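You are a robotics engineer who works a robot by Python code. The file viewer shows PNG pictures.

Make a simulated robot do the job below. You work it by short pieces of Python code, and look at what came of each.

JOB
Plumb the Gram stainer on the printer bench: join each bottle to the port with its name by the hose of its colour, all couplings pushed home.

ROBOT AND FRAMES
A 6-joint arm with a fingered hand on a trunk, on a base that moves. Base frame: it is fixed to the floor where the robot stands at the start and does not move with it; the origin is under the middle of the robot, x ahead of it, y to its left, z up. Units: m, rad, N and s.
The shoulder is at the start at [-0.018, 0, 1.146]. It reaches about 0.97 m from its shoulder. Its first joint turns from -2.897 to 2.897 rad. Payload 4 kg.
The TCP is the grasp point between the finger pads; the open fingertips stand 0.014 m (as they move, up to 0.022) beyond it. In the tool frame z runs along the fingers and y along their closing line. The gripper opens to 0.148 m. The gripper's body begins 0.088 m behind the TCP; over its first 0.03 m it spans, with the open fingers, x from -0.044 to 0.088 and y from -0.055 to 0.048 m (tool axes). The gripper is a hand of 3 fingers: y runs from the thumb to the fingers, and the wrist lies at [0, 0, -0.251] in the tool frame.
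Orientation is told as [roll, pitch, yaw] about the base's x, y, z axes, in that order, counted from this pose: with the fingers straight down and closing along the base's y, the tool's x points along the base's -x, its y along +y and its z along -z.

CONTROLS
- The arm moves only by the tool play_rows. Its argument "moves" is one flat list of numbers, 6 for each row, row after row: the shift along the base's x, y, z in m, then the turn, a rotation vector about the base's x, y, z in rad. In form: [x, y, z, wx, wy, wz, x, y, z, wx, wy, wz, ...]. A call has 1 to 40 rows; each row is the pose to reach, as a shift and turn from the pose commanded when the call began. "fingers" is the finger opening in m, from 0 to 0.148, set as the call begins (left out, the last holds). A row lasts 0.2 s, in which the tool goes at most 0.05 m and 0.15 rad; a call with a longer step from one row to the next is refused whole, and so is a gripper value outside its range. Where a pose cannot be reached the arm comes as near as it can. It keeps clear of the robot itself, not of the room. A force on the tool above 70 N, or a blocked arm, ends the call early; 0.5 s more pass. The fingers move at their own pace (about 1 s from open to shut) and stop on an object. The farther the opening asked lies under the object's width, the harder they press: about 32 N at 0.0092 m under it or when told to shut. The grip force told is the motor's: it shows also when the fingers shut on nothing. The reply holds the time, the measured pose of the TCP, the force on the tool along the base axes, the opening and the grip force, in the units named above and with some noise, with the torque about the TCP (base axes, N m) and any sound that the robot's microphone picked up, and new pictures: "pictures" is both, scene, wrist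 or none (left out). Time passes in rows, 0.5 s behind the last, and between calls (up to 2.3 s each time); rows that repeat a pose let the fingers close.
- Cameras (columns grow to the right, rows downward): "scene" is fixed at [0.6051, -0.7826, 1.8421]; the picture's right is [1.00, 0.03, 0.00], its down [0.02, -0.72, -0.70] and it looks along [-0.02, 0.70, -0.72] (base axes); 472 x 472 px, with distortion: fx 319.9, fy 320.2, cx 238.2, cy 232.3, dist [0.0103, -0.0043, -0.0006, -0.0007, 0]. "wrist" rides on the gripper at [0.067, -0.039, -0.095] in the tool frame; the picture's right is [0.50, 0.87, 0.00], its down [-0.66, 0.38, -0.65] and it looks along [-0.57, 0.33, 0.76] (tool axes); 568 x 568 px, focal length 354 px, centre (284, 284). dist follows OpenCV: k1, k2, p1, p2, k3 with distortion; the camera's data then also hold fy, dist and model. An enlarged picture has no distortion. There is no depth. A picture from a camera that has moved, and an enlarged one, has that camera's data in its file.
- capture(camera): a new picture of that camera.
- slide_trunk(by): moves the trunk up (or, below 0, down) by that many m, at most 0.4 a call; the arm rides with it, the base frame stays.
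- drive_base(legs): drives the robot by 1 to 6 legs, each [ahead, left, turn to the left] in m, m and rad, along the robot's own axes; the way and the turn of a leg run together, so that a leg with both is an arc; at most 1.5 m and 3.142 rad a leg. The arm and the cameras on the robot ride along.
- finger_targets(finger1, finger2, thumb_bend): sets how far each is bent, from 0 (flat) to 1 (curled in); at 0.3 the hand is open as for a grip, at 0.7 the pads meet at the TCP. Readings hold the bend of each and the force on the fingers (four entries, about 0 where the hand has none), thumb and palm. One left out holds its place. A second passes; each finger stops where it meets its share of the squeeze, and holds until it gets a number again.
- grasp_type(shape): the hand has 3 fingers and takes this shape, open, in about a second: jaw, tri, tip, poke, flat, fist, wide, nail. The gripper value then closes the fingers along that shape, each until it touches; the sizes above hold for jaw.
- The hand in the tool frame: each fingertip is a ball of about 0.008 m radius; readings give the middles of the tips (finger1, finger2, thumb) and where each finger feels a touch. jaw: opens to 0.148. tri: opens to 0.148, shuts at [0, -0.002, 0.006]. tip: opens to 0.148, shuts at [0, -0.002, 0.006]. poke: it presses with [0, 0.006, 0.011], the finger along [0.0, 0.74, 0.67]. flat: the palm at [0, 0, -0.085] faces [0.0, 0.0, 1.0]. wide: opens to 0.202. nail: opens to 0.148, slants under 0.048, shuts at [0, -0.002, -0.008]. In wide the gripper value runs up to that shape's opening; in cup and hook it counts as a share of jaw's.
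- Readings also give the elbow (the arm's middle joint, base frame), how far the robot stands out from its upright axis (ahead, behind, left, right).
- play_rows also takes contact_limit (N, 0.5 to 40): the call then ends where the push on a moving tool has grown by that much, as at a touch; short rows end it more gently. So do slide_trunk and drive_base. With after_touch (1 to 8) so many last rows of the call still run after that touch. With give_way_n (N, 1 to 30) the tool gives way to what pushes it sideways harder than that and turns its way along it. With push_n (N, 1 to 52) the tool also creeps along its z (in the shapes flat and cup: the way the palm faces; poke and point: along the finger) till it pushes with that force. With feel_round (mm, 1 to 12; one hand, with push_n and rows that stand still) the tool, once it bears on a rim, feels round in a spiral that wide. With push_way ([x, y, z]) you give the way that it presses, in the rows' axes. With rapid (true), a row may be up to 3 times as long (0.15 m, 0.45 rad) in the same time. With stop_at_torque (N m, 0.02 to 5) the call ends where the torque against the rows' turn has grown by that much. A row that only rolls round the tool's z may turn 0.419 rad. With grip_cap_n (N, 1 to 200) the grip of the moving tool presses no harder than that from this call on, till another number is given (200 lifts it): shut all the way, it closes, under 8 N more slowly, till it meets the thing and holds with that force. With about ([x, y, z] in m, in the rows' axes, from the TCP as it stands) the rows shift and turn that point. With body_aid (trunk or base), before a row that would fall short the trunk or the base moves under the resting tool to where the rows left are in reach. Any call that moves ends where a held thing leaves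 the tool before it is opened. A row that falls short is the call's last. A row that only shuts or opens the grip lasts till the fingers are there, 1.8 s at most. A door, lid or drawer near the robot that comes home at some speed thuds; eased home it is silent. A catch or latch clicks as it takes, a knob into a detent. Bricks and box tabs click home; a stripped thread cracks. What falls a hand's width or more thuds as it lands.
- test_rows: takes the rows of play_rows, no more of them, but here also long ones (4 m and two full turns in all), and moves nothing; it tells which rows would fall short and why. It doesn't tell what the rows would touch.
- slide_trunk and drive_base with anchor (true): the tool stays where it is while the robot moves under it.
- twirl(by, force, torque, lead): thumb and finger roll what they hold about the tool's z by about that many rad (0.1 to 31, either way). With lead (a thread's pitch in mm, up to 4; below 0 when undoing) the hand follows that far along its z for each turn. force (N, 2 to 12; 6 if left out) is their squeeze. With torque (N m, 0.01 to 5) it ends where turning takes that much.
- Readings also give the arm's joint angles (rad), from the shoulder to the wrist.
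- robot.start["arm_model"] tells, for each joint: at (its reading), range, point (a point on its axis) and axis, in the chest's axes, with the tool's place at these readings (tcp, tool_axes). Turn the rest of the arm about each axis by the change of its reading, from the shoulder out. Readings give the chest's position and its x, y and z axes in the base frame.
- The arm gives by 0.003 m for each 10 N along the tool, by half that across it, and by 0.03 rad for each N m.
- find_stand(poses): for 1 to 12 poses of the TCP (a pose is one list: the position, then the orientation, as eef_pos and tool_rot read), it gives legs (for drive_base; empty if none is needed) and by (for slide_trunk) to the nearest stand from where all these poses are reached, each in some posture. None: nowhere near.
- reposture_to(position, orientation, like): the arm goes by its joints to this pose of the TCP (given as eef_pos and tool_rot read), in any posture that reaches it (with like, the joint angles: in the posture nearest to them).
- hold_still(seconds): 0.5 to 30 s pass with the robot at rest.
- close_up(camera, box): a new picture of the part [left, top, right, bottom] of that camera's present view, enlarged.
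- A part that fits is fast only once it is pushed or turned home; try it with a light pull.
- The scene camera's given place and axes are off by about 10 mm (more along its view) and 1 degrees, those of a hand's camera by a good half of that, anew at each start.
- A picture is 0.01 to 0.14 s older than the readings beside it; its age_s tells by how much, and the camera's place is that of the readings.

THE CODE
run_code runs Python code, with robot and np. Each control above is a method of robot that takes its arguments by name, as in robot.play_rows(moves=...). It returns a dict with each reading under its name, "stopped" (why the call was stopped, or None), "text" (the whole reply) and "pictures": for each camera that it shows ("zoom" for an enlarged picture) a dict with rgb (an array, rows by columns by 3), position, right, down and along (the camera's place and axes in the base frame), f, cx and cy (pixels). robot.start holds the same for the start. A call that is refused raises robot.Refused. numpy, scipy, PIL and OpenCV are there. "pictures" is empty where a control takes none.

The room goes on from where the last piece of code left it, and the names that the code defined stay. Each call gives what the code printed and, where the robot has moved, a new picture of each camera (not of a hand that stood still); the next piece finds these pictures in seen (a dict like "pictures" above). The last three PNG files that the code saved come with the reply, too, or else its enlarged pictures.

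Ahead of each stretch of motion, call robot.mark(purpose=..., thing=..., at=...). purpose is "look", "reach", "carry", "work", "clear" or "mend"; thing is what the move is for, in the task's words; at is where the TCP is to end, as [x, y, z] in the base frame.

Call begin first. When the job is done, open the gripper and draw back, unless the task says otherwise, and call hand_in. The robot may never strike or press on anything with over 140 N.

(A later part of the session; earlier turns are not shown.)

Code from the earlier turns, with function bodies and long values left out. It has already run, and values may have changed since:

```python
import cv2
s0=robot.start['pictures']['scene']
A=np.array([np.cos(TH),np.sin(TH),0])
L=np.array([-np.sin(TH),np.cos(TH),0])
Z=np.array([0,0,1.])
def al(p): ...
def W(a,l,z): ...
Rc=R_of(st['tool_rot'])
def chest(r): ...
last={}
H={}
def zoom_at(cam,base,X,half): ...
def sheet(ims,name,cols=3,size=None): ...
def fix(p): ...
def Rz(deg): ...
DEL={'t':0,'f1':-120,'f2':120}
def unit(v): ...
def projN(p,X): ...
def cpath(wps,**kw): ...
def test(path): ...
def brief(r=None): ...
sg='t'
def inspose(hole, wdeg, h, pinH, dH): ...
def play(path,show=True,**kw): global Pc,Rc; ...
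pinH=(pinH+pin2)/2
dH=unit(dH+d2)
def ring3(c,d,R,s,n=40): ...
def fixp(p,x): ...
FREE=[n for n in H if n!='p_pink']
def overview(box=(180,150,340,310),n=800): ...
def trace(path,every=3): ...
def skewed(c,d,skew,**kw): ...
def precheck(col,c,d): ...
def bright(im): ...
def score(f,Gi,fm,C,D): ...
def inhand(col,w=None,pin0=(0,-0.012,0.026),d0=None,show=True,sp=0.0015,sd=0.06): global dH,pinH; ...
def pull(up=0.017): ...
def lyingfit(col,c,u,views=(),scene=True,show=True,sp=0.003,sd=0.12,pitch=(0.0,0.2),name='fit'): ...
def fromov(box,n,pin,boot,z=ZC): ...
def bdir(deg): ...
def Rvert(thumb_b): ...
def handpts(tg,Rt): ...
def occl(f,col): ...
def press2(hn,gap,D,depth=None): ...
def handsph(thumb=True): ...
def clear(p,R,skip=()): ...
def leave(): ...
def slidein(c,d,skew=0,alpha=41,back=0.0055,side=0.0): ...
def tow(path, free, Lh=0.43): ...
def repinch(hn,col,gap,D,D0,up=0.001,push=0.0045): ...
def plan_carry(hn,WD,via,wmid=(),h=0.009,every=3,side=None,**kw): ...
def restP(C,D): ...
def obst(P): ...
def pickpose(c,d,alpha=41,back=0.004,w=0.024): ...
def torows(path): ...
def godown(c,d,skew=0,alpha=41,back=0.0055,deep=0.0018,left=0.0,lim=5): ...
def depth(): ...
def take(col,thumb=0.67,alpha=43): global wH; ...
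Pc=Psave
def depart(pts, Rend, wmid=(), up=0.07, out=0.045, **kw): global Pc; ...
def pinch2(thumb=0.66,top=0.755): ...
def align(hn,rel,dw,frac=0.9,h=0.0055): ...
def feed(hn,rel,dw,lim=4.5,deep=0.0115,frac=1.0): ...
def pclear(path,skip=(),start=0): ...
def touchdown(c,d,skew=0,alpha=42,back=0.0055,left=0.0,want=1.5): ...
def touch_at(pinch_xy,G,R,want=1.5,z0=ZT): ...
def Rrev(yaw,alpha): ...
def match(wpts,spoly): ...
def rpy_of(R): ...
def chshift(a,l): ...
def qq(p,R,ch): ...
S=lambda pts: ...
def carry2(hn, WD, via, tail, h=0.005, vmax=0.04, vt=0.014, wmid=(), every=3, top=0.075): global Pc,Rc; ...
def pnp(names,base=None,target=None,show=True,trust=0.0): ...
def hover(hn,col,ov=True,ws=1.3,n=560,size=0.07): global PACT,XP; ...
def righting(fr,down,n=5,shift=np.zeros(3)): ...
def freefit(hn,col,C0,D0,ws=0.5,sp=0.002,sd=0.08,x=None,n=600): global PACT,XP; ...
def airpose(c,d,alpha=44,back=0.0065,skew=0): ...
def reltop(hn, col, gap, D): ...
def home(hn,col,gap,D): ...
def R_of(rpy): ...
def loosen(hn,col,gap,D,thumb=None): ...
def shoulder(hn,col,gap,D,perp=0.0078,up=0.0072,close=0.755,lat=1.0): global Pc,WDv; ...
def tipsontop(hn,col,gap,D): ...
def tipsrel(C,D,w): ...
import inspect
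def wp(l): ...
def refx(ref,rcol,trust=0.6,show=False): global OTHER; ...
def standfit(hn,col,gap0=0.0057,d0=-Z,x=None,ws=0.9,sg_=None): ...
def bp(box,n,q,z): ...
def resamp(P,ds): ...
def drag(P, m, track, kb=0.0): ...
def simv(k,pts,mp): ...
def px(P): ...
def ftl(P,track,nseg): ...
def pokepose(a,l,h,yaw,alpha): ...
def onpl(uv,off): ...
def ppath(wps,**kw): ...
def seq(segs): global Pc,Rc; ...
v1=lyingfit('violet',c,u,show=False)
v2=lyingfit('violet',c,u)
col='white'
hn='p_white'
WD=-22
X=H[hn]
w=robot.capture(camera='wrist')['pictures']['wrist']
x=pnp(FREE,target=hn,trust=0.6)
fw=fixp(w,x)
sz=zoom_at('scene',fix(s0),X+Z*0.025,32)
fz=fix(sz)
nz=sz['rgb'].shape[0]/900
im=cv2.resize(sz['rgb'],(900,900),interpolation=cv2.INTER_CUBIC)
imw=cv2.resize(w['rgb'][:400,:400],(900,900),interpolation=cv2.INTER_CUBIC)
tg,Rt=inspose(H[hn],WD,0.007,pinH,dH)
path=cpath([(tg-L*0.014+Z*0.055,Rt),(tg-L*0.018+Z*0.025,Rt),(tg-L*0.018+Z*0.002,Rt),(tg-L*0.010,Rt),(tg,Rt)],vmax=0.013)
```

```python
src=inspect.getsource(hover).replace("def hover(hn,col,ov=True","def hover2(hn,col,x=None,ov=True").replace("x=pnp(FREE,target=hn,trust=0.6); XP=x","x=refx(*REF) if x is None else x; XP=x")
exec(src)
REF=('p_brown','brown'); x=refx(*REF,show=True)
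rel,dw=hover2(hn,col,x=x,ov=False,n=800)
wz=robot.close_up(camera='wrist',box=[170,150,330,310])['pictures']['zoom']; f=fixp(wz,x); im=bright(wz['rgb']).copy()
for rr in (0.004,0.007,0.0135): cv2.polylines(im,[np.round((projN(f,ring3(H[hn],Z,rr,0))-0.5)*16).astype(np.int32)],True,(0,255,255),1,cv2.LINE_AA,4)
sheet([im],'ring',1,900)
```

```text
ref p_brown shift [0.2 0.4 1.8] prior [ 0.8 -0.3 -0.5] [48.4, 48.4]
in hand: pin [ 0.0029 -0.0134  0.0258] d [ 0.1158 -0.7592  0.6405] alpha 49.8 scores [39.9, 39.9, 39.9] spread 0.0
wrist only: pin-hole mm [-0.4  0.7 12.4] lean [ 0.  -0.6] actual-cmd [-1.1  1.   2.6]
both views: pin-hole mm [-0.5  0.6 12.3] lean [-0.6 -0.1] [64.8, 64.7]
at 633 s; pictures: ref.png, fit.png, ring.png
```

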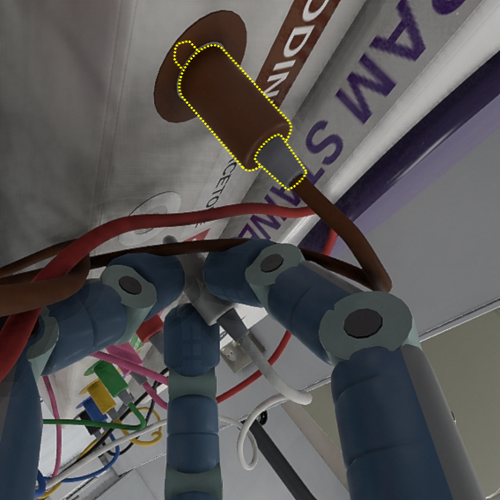

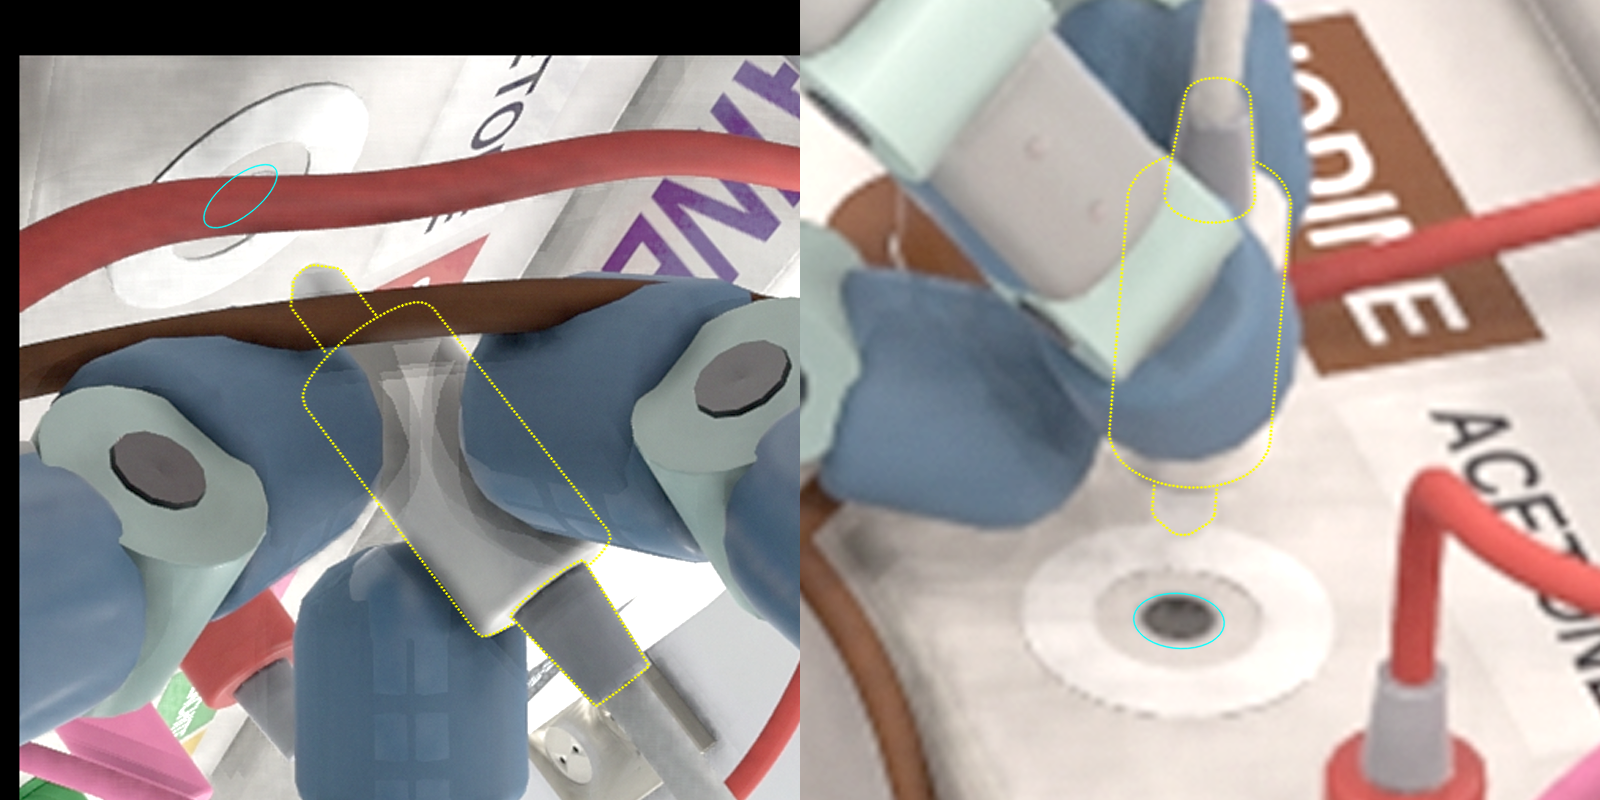

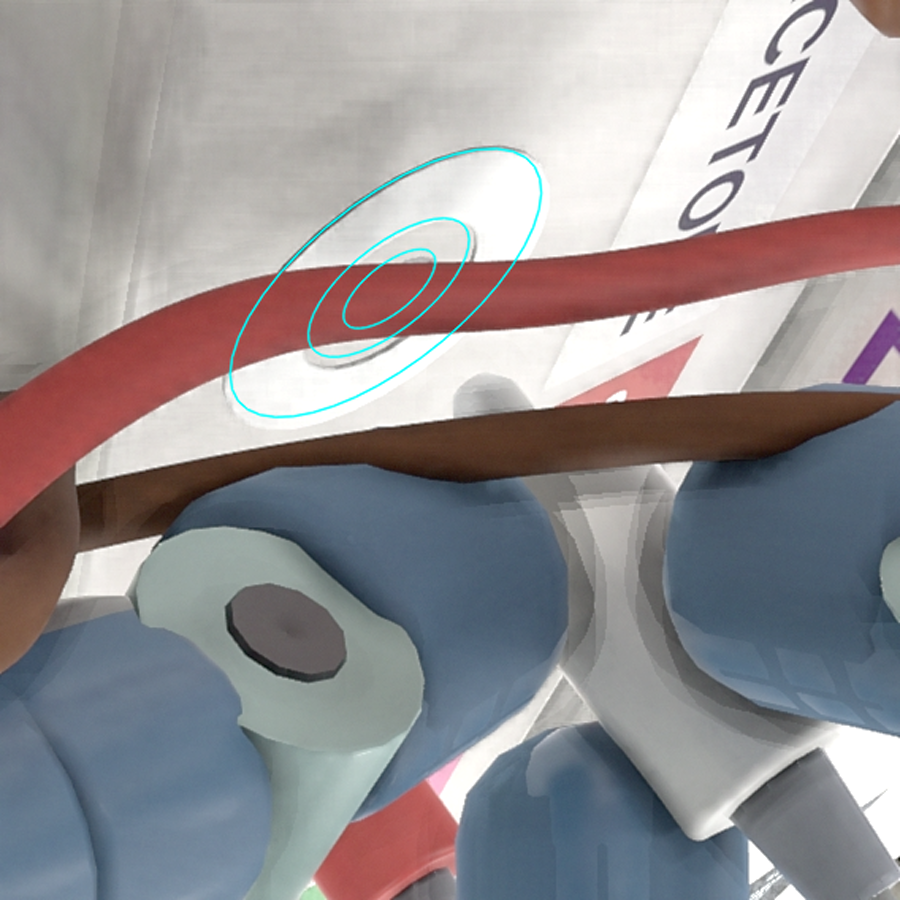

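```python
G=Rc@Rz(-DEL[sg]); wd=unit(np.cross(Z,G[:,0])); wd=wd*np.sign(wd@-G[:,2])
rel=np.array([-0.0004,0.0007,0.0118])
robot.mark(purpose='work',thing='white coupling into the ACETONE port',at=[float(v) for v in Pc-Z*0.014])
base=feed(hn,rel,unit(dw-wd*0.07),lim=5.5); brief()
gap,D=standfit(hn,col)
```

```text
fed: ball centre 1.0 mm below the mouth F [0.7, 0.2, 2.1] ff [5.6, 5.4, 0.0, 0.0, 0.1, 0.0] stop stopped in row 11: the force on the tool changed b None
 bend [0.67, 0.67, 0.67] ff [5.6, 5.4, 0.0, 0.0, 0.1, 0.0] tq [0.01, 0.0, 0.02] 
 tips(grip) [[0.0121, 0.0065, 0.008], [-0.0118, 0.0052, 0.006], [0.0007, -0.0143, 0.0061]]
 touch(grip) [[0.0064, 0.0055, 0.0085], [-0.0068, 0.0066, 0.0076], None]
  ["stopped in row 11: the force on the tool changed by as much as was asked; the commanded pose now lies on the row's line, as far along as the tool got"]
ref p_brown shift [-1.5  0.7  1.5] prior [-0.8  0.4  0.3] [51.8, 51.8]
gap 6.6 mm lean deg (x,y) [ 5.8 -0.9] axis off [ 0.6 -0.2 -0.1] scores [57.5, 57.4] actual-cmd [-0.2  0.1  1. ]
at 635 s; pictures: scene, wrist, fit.png
```

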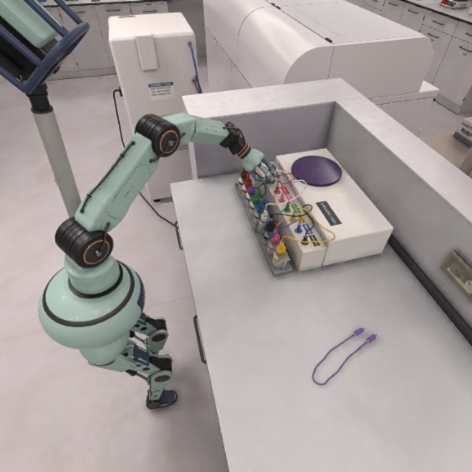

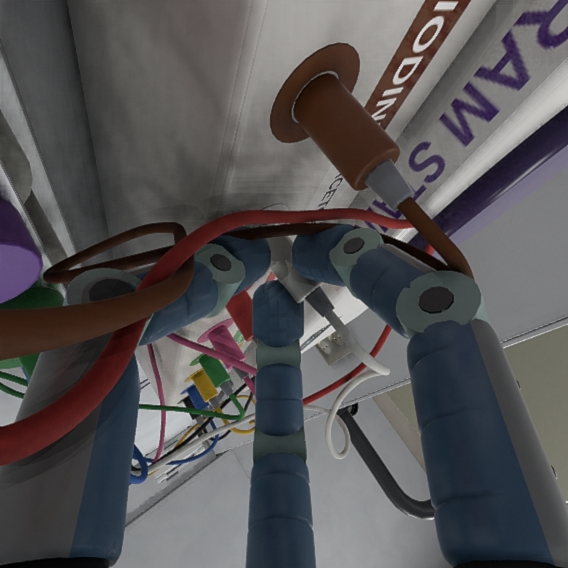

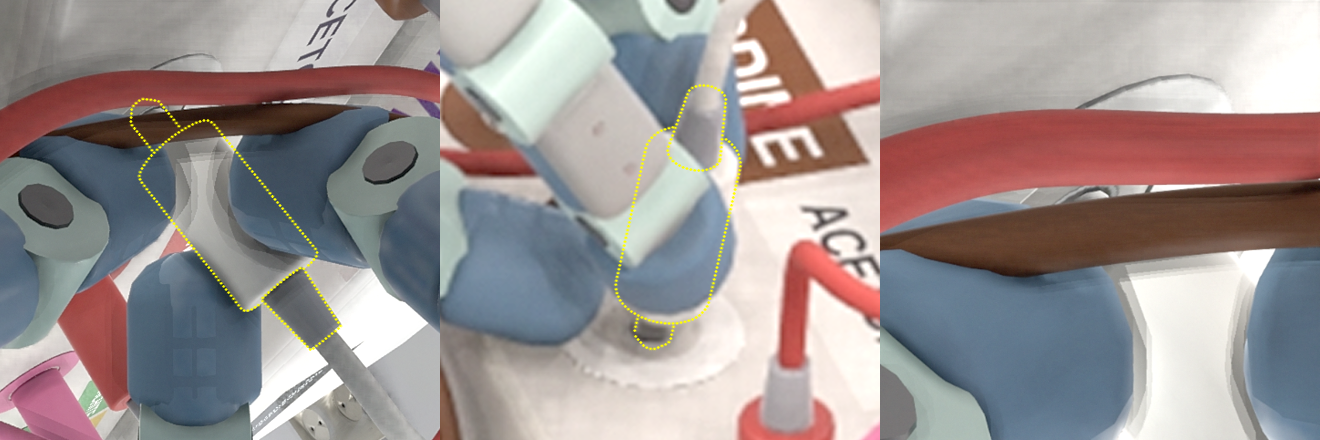

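```python
za=zoom_at('scene',fix(s0),H[hn]+Z*0.008,10); zc=robot.close_up(camera='wrist',box=[220,185,320,285])['pictures']['zoom']
im=inhand(col,pin0=pinH,d0=dH,show=False,sp=0.0015); depth()
sheet([bright(za['rgb']),bright(zc['rgb']),im],'fit',3,600)
```

```text
in hand: pin [ 0.0015 -0.0111  0.0259] d [ 0.0998 -0.765   0.6363] alpha 50.2 scores [38.0, 38.0, 37.9] spread 0.0
tips above the axis (mm) [2.5 4.9] from the rear [9.1 6.5]
at 635 s; pictures: fit.png
```

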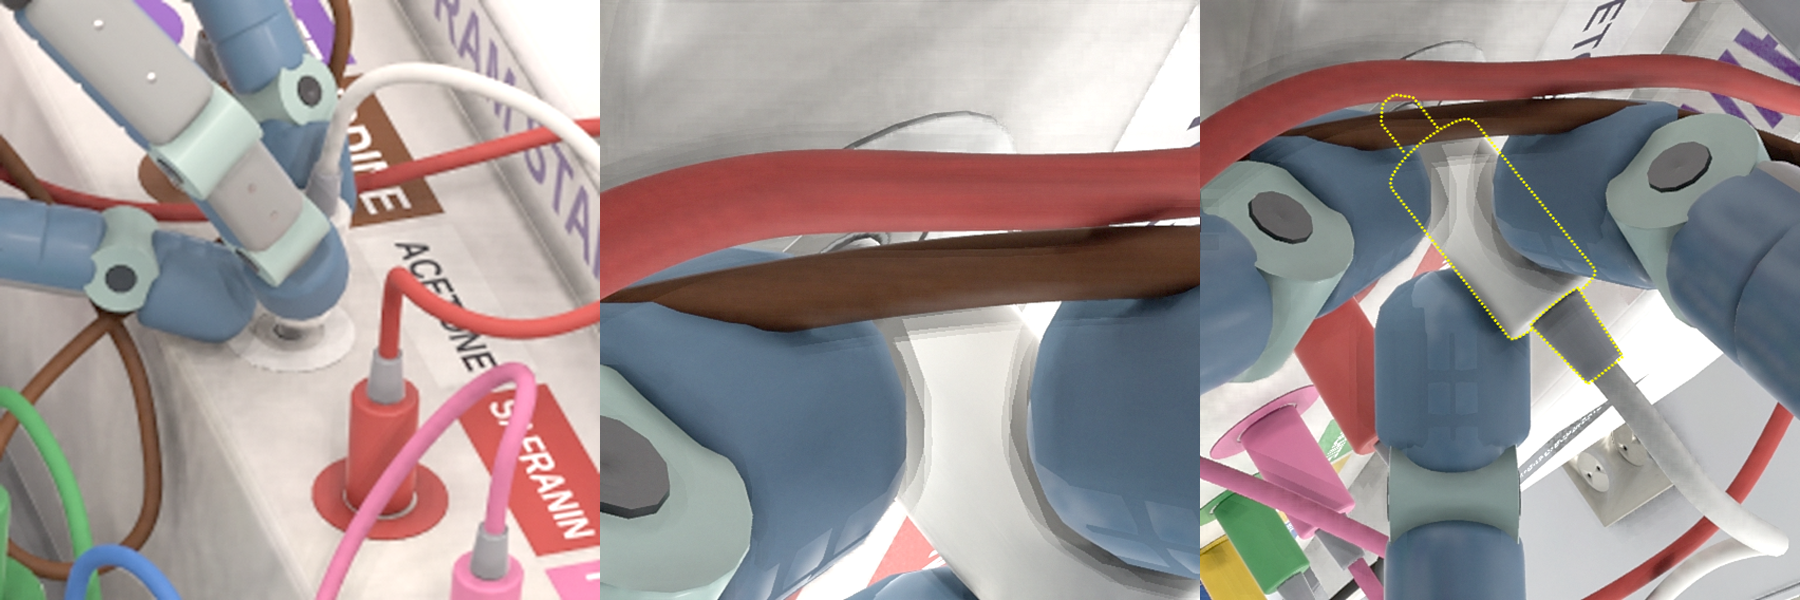

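```python
P0=Pc.copy(); sh=np.array([-0.0021,0.0002,0])
pth=[(P0+sh*min(1,t/0.002)-Z*t,Rc) for t in (0.0005,0.001,0.002,0.003,0.004,0.005,0.006)]
r=play(pth,contact_limit=5.0,show=False); print(np.round((Pc-P0)*1000,1),r['force'],r['stopped']); brief()
gap,D=standfit(hn,col,0.0055,D)
za=zoom_at('scene',fix(s0),H[hn]+Z*0.008,10); sheet([bright(za['rgb'])],'z',1,600)
```

```text
[-1.8  0.  -1.9] [0.7, -0.4, 1.8] stopped in row 7: the force on the tool changed by as much as was asked; the commanded pose now lies on the row's line, as far along as the tool got
 bend [0.67, 0.67, 0.67] ff [5.7, 5.3, 0.0, 0.1, 0.0, 0.0] tq [0.02, -0.04, 0.02] 
 tips(grip) [[0.0106, 0.0071, 0.0071], [-0.0118, 0.0052, 0.006], [0.0007, -0.0143, 0.0061]]
 touch(grip) [[0.0062, 0.0078, 0.0079], [-0.0075, 0.0068, 0.0074], None]
  ["stopped in row 7: the force on the tool changed by as much as was asked; the commanded pose now lies on the row's line, as far along as the tool got"]
ref p_brown shift [-0.5  1.4  2.6] prior [0.  0.8 0.9] [51.7, 51.7]
gap 5.3 mm lean deg (x,y) [ 3.3 -2.2] axis off [ 0.7 -0.2 -0. ] scores [58.3, 58.3] actual-cmd [-0.5 -0.   1. ]
at 638 s; pictures: scene, wrist, fit.png, z.png
```

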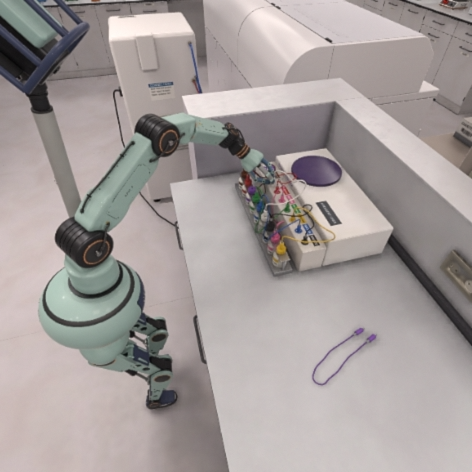

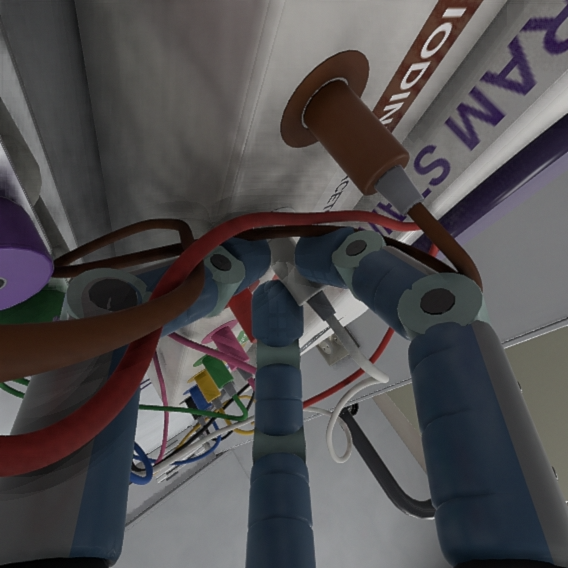

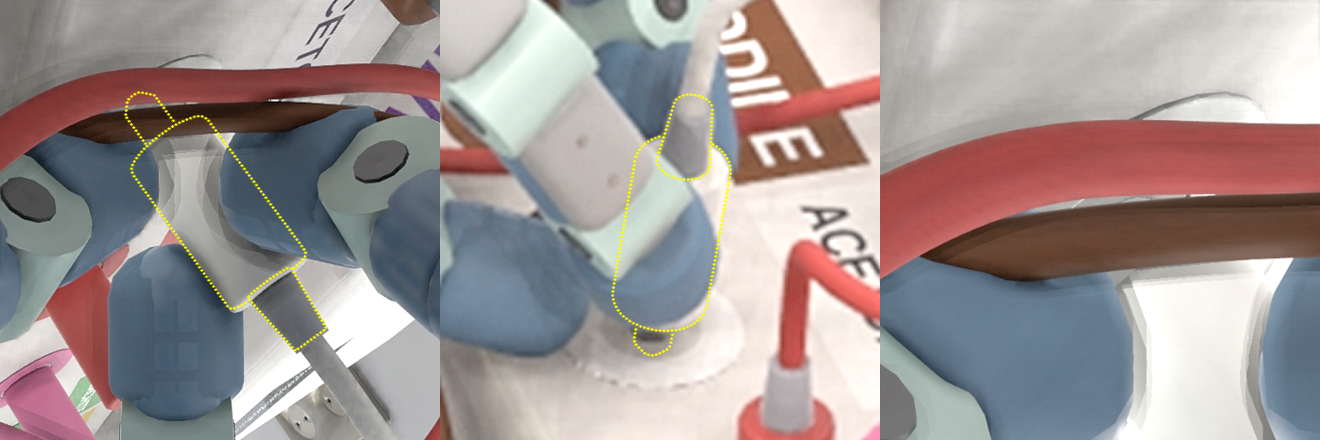

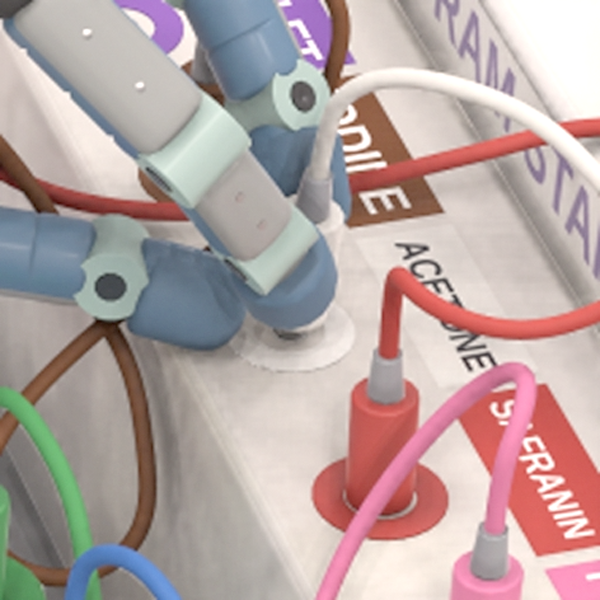

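```python
good,gap,D=loosen(hn,col,gap,D); print(good)
za=zoom_at('scene',fix(s0),H[hn]+Z*0.008,10); sheet([bright(za['rgb'])],'z',1,600)
```

```text
loose: F [-0.9, -0.2, -0.1] ff [0.1, 0.0, 0.0, 0.0, 0.0, 0.0]
ref p_brown shift [-0.5  1.   2.3] prior [-0.2  0.8  1.3] [51.2, 51.2]
gap 5.9 mm lean deg (x,y) [ 4.1 -3.2] axis off [-0.2  0.4  0. ] scores [58.2, 57.6] actual-cmd [-0.3 -0.3  0.1]
True
at 639 s; pictures: scene, wrist, fit.png, z.png
```

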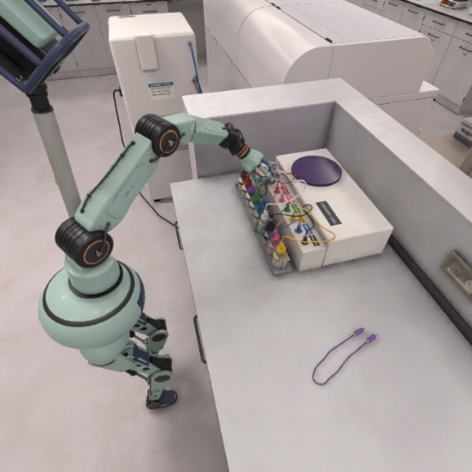

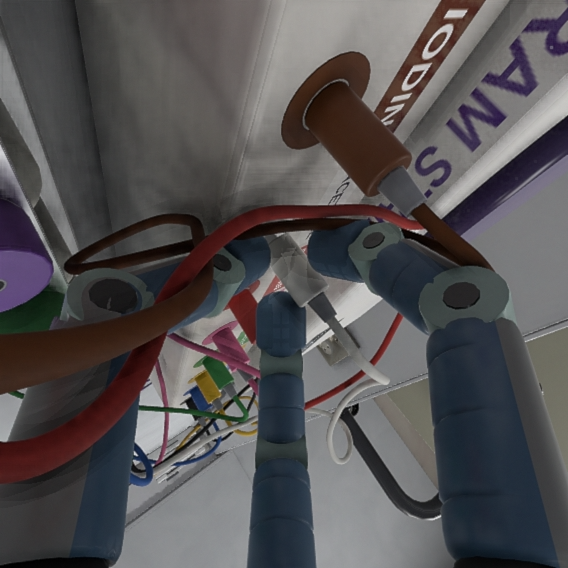

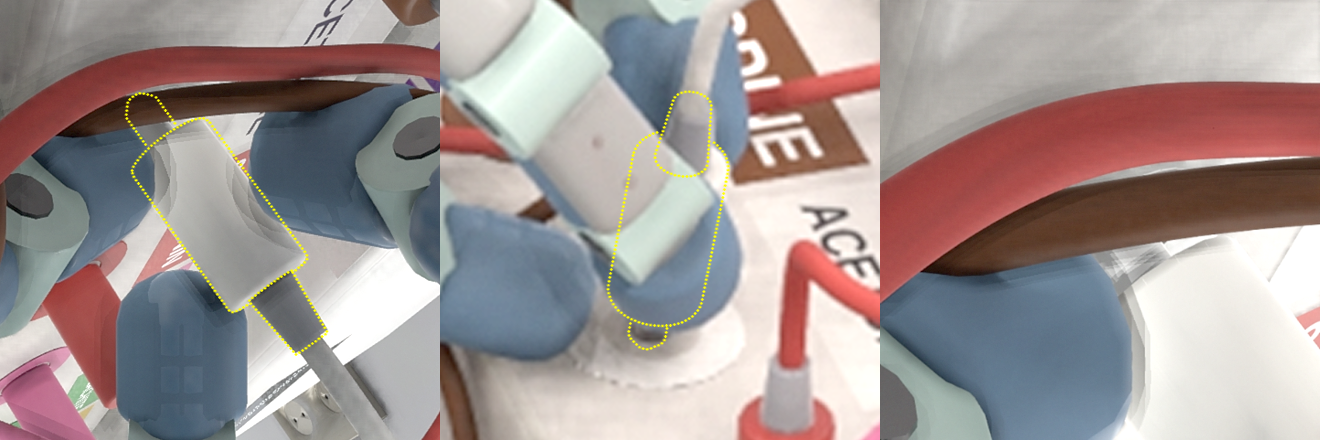

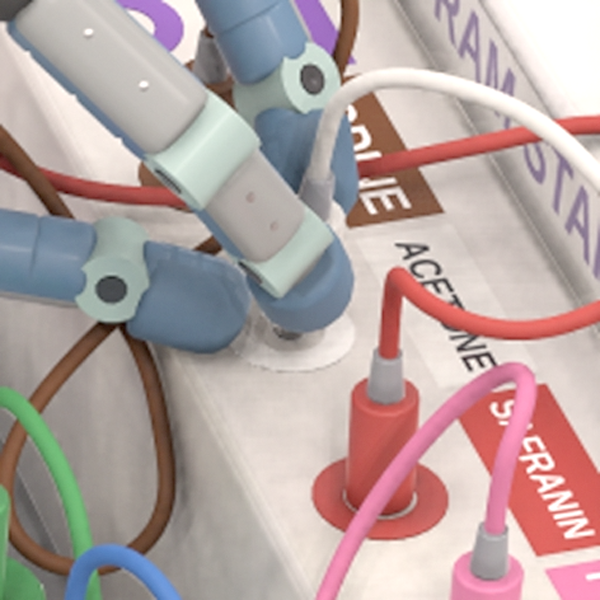

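```python
robot.mark(purpose='work',thing='press the white coupling home in the ACETONE port',at=[float(v) for v in H[hn]+Z*0.03])
ok,gap,D=home(hn,col,gap,D); print(ok,FREE)
```

```text
top seen off by [-0.2  0.5 -0. ] lean [ 2.3 -0.9] [42.4, 42.4]
move [-5.2  1.1 15.7]
on the shoulder: F [-0.3, -0.2, 3.1] ff [7.4, 7.2] [[0.0102, 0.0022, 0.0026], [-0.0084, 0.0018, 0.0039]]
ref p_brown shift [0.9 0.8 1.6] prior [0.1 0.2 1. ] [52.6, 52.6]
gap 5.6 mm lean deg (x,y) [-2.7  0.5] axis off [-0.9 -0.7 -0. ] scores [45.0, 45.0] actual-cmd [ 0.8  0.5 -0.1]
OFF [0.0006 0.     0.0061]
pressed: F [2.1, 0.3, 16.5] ff [13.0, 10.9] heard snap None
True
pull: F [2.2, 0.3, -0.4] ff [4.1, 3.7] None
True ['p_violet', 'b_violet']
at 644 s; pictures: scene, wrist, fit.png, home.png
```

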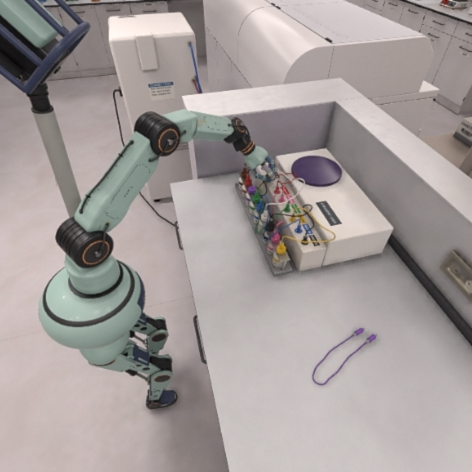

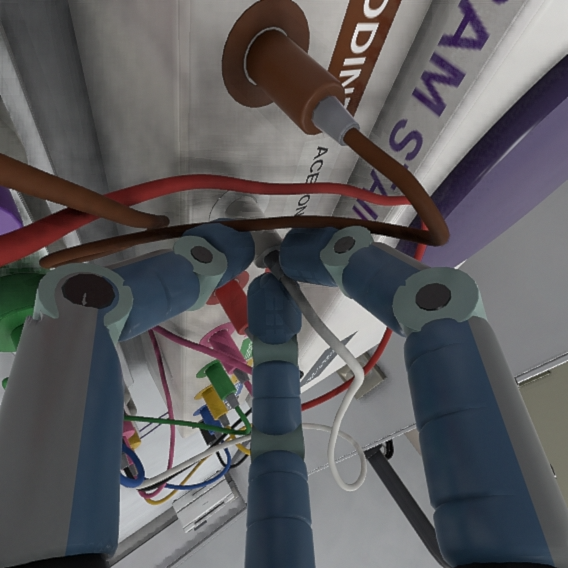

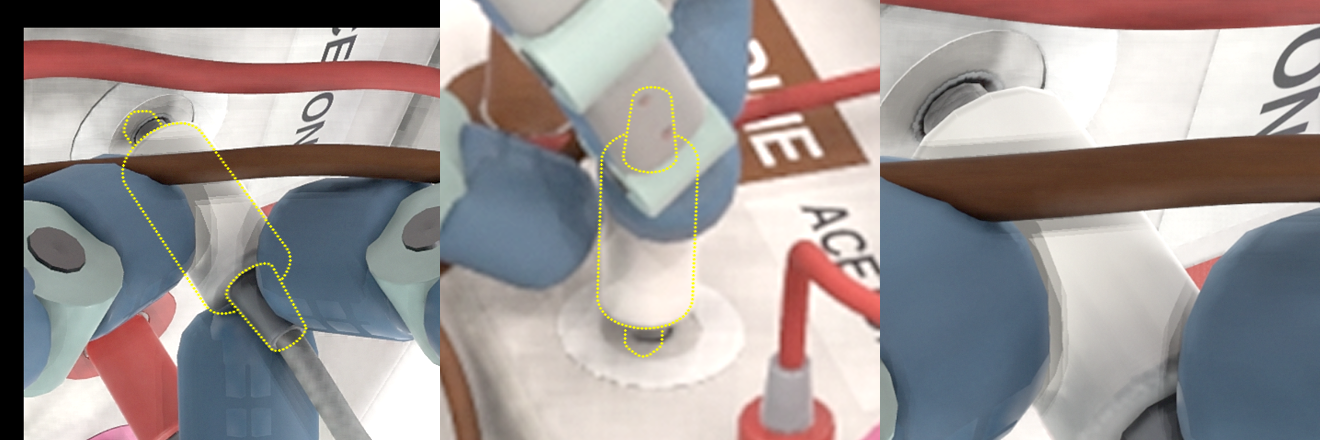

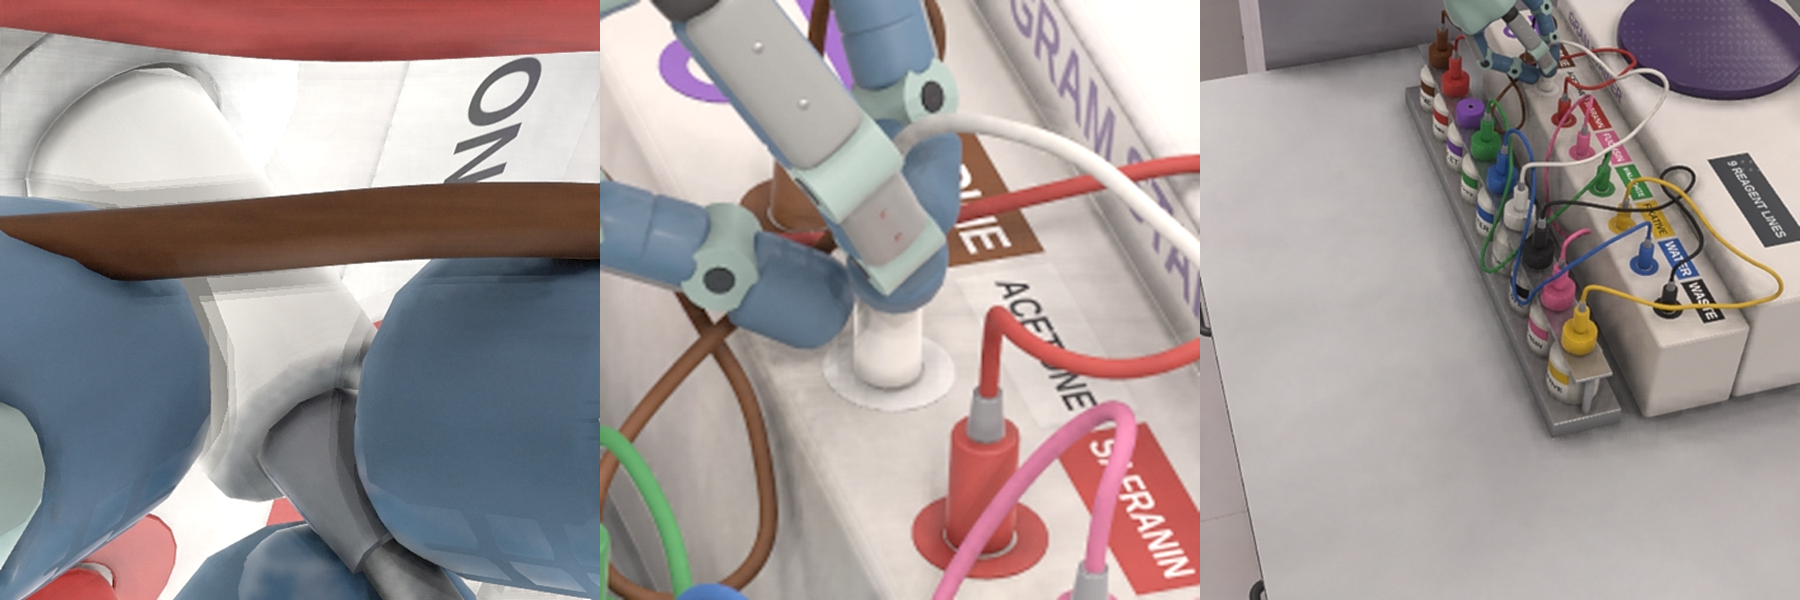

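```python
v1=lyingfit('violet',*v1,show=False); c,d=v1; col='violet'; hn='b_violet'; SK=-10
tg,Rt=skewed(c,d,SK,alpha=43,back=0.0055); print(qq(tg,Rt,chest(last)))
path=depart([W(0.67,0.02,1.23),W(0.68,-0.28,1.22),tg+Z*0.14-A*0.04+L*0.03,tg+Z*0.06,tg+Z*0.02],Rt,vmax=0.048)
trace(path,2); test(path); pclear(path,start=2)
sheet([overview((290,300,400,410),600)],'ov',1,600)
```

```text
violet c [ 0.9584 -0.2886  0.9065] al [ 0.8302 -0.5591  0.9065] yaw 32.5 pitch -0.7 scores [52.4, 52.4, 52.4] spread 0.0
[0.61, 1.15, 0.87, 1.1, 0.61, 1.66]
0 [0.751 0.091 1.064] wr [0.6  0.15 1.26] [-0.58  0.71  1.23 -0.86  0.85  1.46] 
2 [0.719 0.104 1.124] wr [0.57 0.16 1.32] [-0.64  0.6   1.27 -0.83  0.94  1.42] 
4 [0.713 0.104 1.137] wr [0.57 0.14 1.34] [-0.61  0.56  1.26 -0.67  0.92  1.45] 
6 [0.704 0.096 1.156] wr [0.58 0.1  1.37] [-0.55  0.49  1.29 -0.46  0.88  1.48] 
8 [0.693 0.079 1.179] wr [0.58 0.06 1.4 ] [-0.48  0.4   1.34 -0.25  0.85  1.51] 
10 [0.683 0.049 1.202] wr [0.57 0.   1.42] [-0.39  0.31  1.42 -0.05  0.81  1.53] 
12 [ 0.676 -0.001  1.218] wr [ 0.56 -0.06  1.43] [-0.27  0.22  1.51  0.13  0.78  1.56] 
14 [ 0.674 -0.069  1.225] wr [ 0.55 -0.14  1.44] [-0.11  0.16  1.6   0.29  0.76  1.58] 
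16 [ 0.676 -0.15   1.224] wr [ 0.54 -0.21  1.43] [0.06 0.13 1.65 0.42 0.73 1.6 ] 
18 [ 0.685 -0.237  1.211] wr [ 0.54 -0.29  1.41] [0.23 0.16 1.66 0.55 0.71 1.62] 
20 [ 0.704 -0.323  1.183] wr [ 0.55 -0.36  1.38] [0.38 0.27 1.61 0.67 0.69 1.64] 
22 [ 0.731 -0.402  1.142] wr [ 0.57 -0.43  1.33] [0.48 0.43 1.49 0.77 0.68 1.65] 
24 [ 0.763 -0.475  1.093] wr [ 0.6  -0.5   1.28] [0.56 0.63 1.32 0.86 0.66 1.66] 
26 [ 0.798 -0.538  1.034] wr [ 0.62 -0.55  1.21] [0.61 0.86 1.1  0.97 0.64 1.68] 
28 [ 0.824 -0.56   0.956] wr [ 0.64 -0.58  1.12] [0.61 1.08 0.91 1.07 0.63 1.69] 
29 [ 0.825 -0.561  0.94 ] wr [ 0.64 -0.58  1.11] [0.61 1.11 0.89 1.08 0.62 1.69] 
30 rows: every row is in reach
least room [((64, 'b_red', [0.0, -0.04, -0.01]), 2), ((68, 'b_red', [0.0, -0.04, -0.01]), 3), ((78, 'b_red', [0.0, -0.04, -0.01]), 4)]
at 644 s; pictures: scene, wrist, ov.png
```

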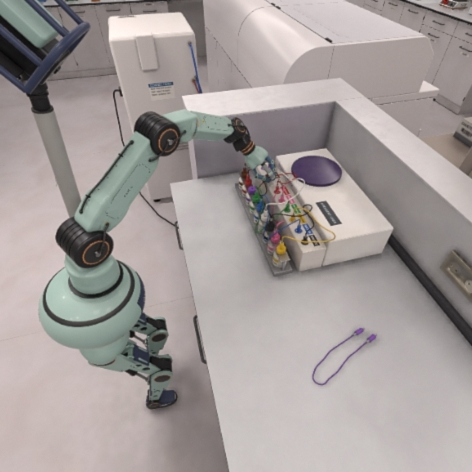

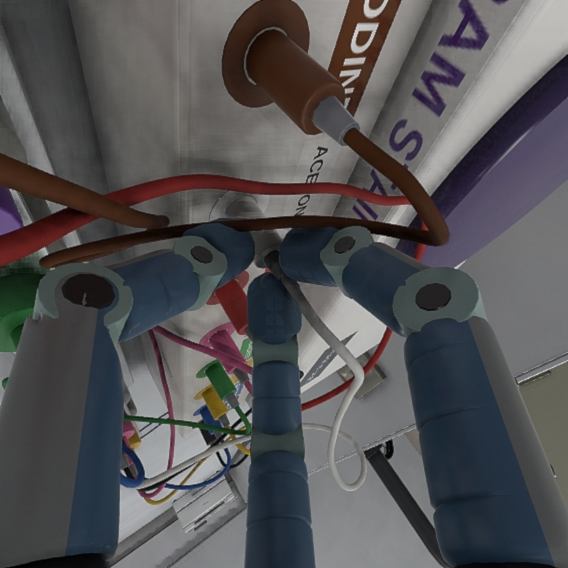

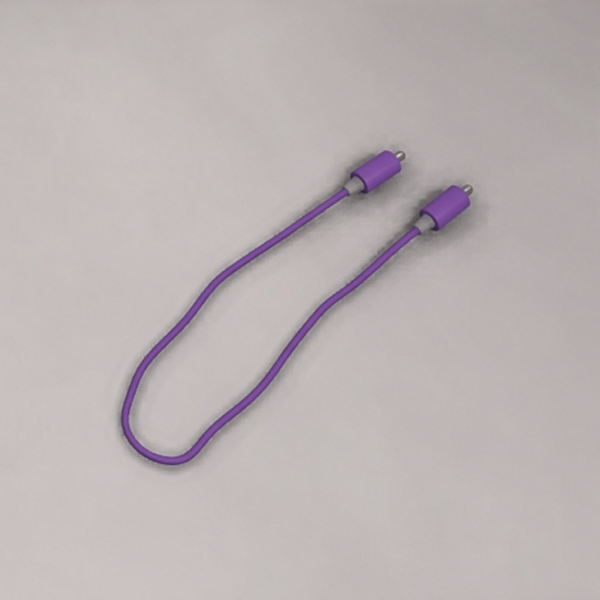

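```python
robot.mark(purpose='reach',thing='first coupling of the violet hose',at=[float(v) for v in tg])
r=play(path,fingers=0.024); OTHER=[]
C,D=precheck(col,c,d)
```

```text
t 651.2 stop None pos [ 0.9563 -0.2932  0.938 ] al [ 0.8268 -0.5629  0.938 ] rpy [-0.842, -0.004, 1.971] F [-0.4, 0.0, 0.1] w 0.0236 gf 0.1
violet c [ 0.958  -0.2888  0.9061] al [ 0.8298 -0.5592  0.9061] yaw 32.5 pitch -1.3 scores [56.0, 56.0, 56.0] spread 0.0
at 651 s; pictures: scene, wrist, fit.png
```

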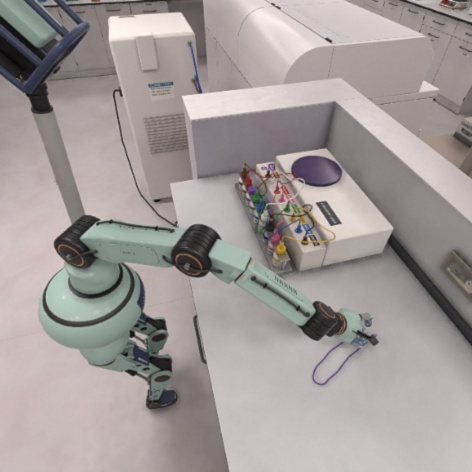

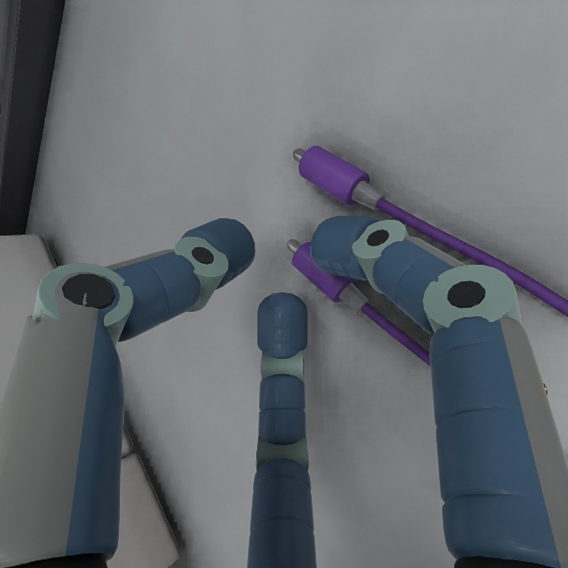

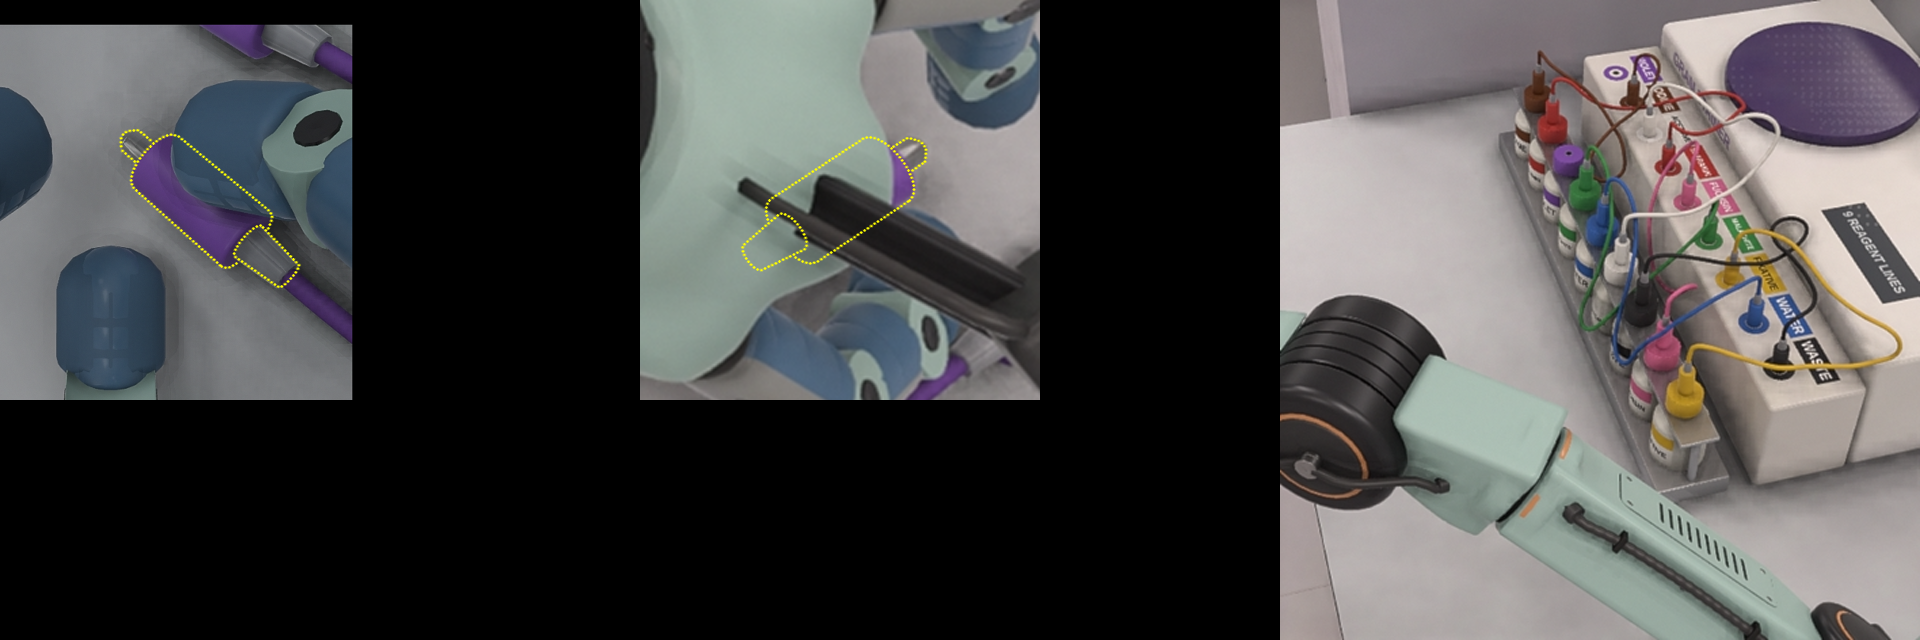

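```python
ok=touchdown(C,D,SK,42); print(ok,last['width'],last['fingertips'])
if ok: print(take(col,thumb=0.672,alpha=42))
```

```text
cmd-cam [-2.3  0.6  2.2] cmd-eef [-2.2  1.4  2.1]
down by [ -2.6   0.3 -21.1]
t 652.8 stop None pos [ 0.9525 -0.2923  0.9186] al [ 0.8235 -0.5609  0.9186] rpy [-0.842, -0.003, 1.971] F [-0.4, -1.0, 2.4] w 0.0236 gf 0.0
 ff [1.6, 1.1, 0.0, 0.0, 0.0, 0.1] left [0. 0. 0.]
True 0.0236 [[0.018, 0.0091, 0.0056], [-0.0165, 0.0089, 0.0055], [0.0005, -0.02, 0.0057]]
step 1 [2.6, 2.0] [0.0145, -0.0147]
t 655.4 stop None pos [ 0.9529 -0.2917  0.9175] al [ 0.824  -0.5604  0.9175] rpy [-0.843, -0.002, 1.965] F [0.1, -0.6, -0.1] w 0.007 gf 5.5
 bend [0.67, 0.67, 0.67] ff [5.4, 5.3, 0.0, 0.1, 0.0, 0.0] tq [-0.02, -0.01, 0.01] 
 tips(grip) [[0.0133, 0.0039, 0.0059], [-0.0114, 0.0037, 0.005], [-0.0003, -0.0131, 0.0069]]
 touch(grip) [[0.0074, 0.0054, 0.0067], [-0.0064, 0.0046, 0.0074], None]
  ['mean force: [-0.31, 0.04, 1.5]']
in hand: pin [-0.0023 -0.0123  0.0259] d [-0.0927 -0.689   0.7188] alpha 43.8 scores [36.4, 36.4, 36.4] spread 0.0
tips above the axis (mm) [2.1 2.9] from the rear [5.9 7.7]
True
at 655 s; pictures: scene, wrist, fit.png
```

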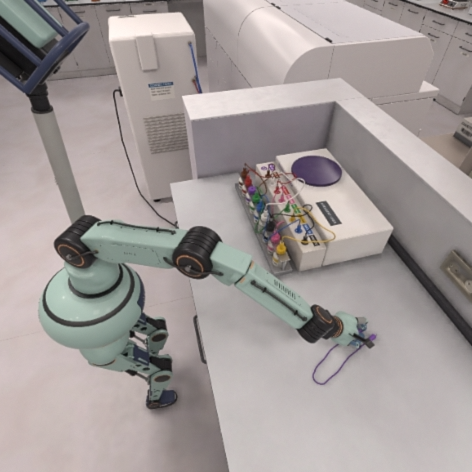

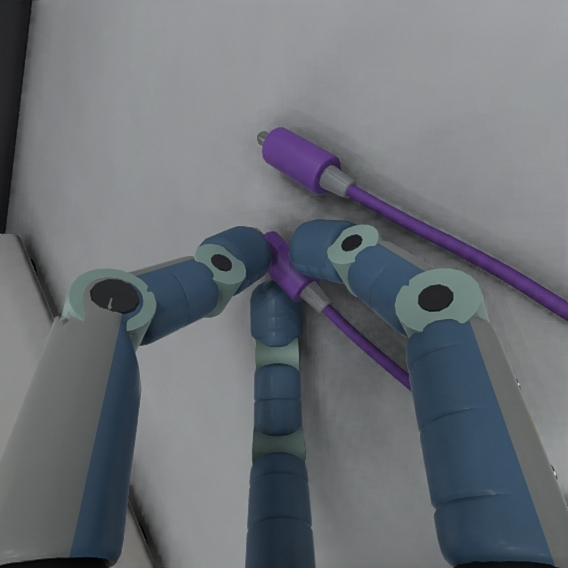

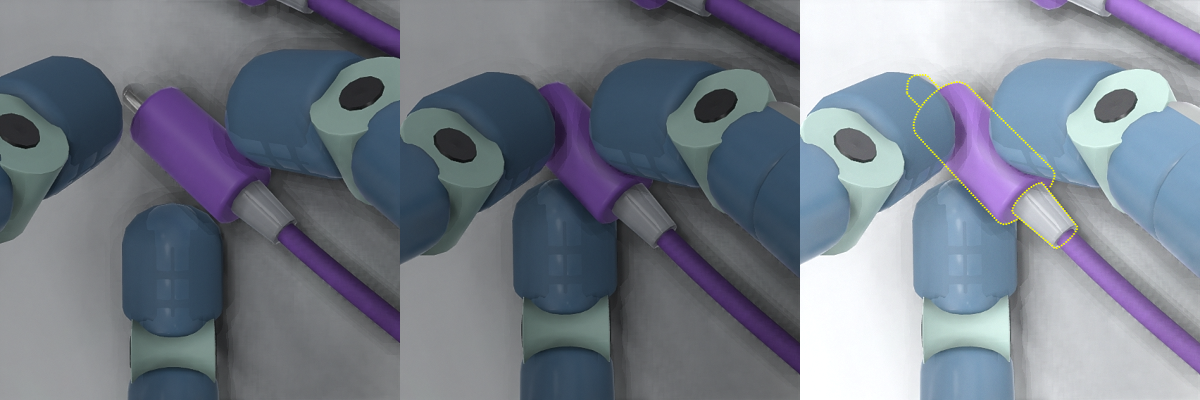

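```python
WD=-28
via=[W(0.70,-0.55,1.03),W(0.47,-0.52,1.07),W(0.40,-0.30,1.10),W(0.41,0.0,1.12),W(0.47,0.17,1.14),W(0.62,0.12,1.16)]
tg,Rt,path=plan_carry(hn,WD,via,h=0.009,vmax=0.044); test(path); pclear(path,start=2)
fr=tow(path,v2[0]-v2[1]*0.023,Lh=0.44); print([np.round(al(p)[:2],2).tolist() for p in fr[::3]],np.round(al(fr[-1]),3))
sheet([overview((220,140,320,240),700)],'ov',1,700)
```

```text
goal [-0.69  0.6   1.57 -1.13  0.83  2.  ]
0 [ 0.823 -0.56   0.923] wr [ 0.64 -0.58  1.09] [0.61 1.13 0.9  1.13 0.61 1.63] 
3 [ 0.766 -0.555  1.002] wr [ 0.59 -0.57  1.18] [0.65 0.85 1.21 1.07 0.61 1.64] 
6 [ 0.644 -0.542  1.039] wr [ 0.5  -0.55  1.24] [0.73 0.56 1.59 0.92 0.63 1.66] 
9 [ 0.521 -0.516  1.062] wr [ 0.4  -0.52  1.28] [0.82 0.31 1.9  0.76 0.64 1.69] 
12 [ 0.44  -0.424  1.083] wr [ 0.35 -0.43  1.32] [0.76 0.02 2.18 0.53 0.67 1.73] 
15 [ 0.413 -0.314  1.096] wr [ 0.34 -0.32  1.34] [ 0.5  -0.19  2.34  0.31  0.69  1.76] 
18 [ 0.405 -0.226  1.104] wr [ 0.34 -0.23  1.35] [ 0.19 -0.3   2.39  0.15  0.7   1.79] 
21 [ 0.405 -0.145  1.11 ] wr [ 0.35 -0.16  1.35] [-0.13 -0.3   2.38 -0.01  0.72  1.81] 
24 [ 0.411 -0.06   1.116] wr [ 0.35 -0.07  1.36] [-0.45 -0.23  2.3  -0.17  0.73  1.84] 
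27 [0.427 0.04  1.125] wr [0.35 0.03 1.36] [-0.73 -0.08  2.16 -0.38  0.75  1.87] 
30 [0.485 0.144 1.141] wr [0.36 0.14 1.36] [-0.9   0.14  1.9  -0.7   0.79  1.93] 
33 [0.608 0.124 1.148] wr [0.44 0.15 1.34] [-0.78  0.32  1.7  -0.97  0.81  1.97] 
36 [0.671 0.098 1.057] wr [0.51 0.16 1.24] [-0.7   0.57  1.58 -1.12  0.83  1.99] 
37 [0.672 0.098 1.042] wr [0.51 0.16 1.22] [-0.69  0.6   1.57 -1.13  0.83  2.  ] 
38 rows: every row is in reach
least room [((12, 'b_violet_cap', [0.0, -0.02, 0.01]), 37), ((27, 'b_violet_cap', [0.0, -0.02, 0.01]), 36), ((45, 'b_red', [0.0, -0.02, 0.01]), 35)]
[[0.83, -0.6], [0.83, -0.6], [0.83, -0.6], [0.83, -0.6], [0.74, -0.56], [0.68, -0.53], [0.65, -0.49], [0.61, -0.45], [0.58, -0.39], [0.54, -0.3], [0.52, -0.18], [0.52, -0.17], [0.52, -0.17]] [ 0.523 -0.165  0.907]
at 655 s; pictures: scene, wrist, ov.png
```

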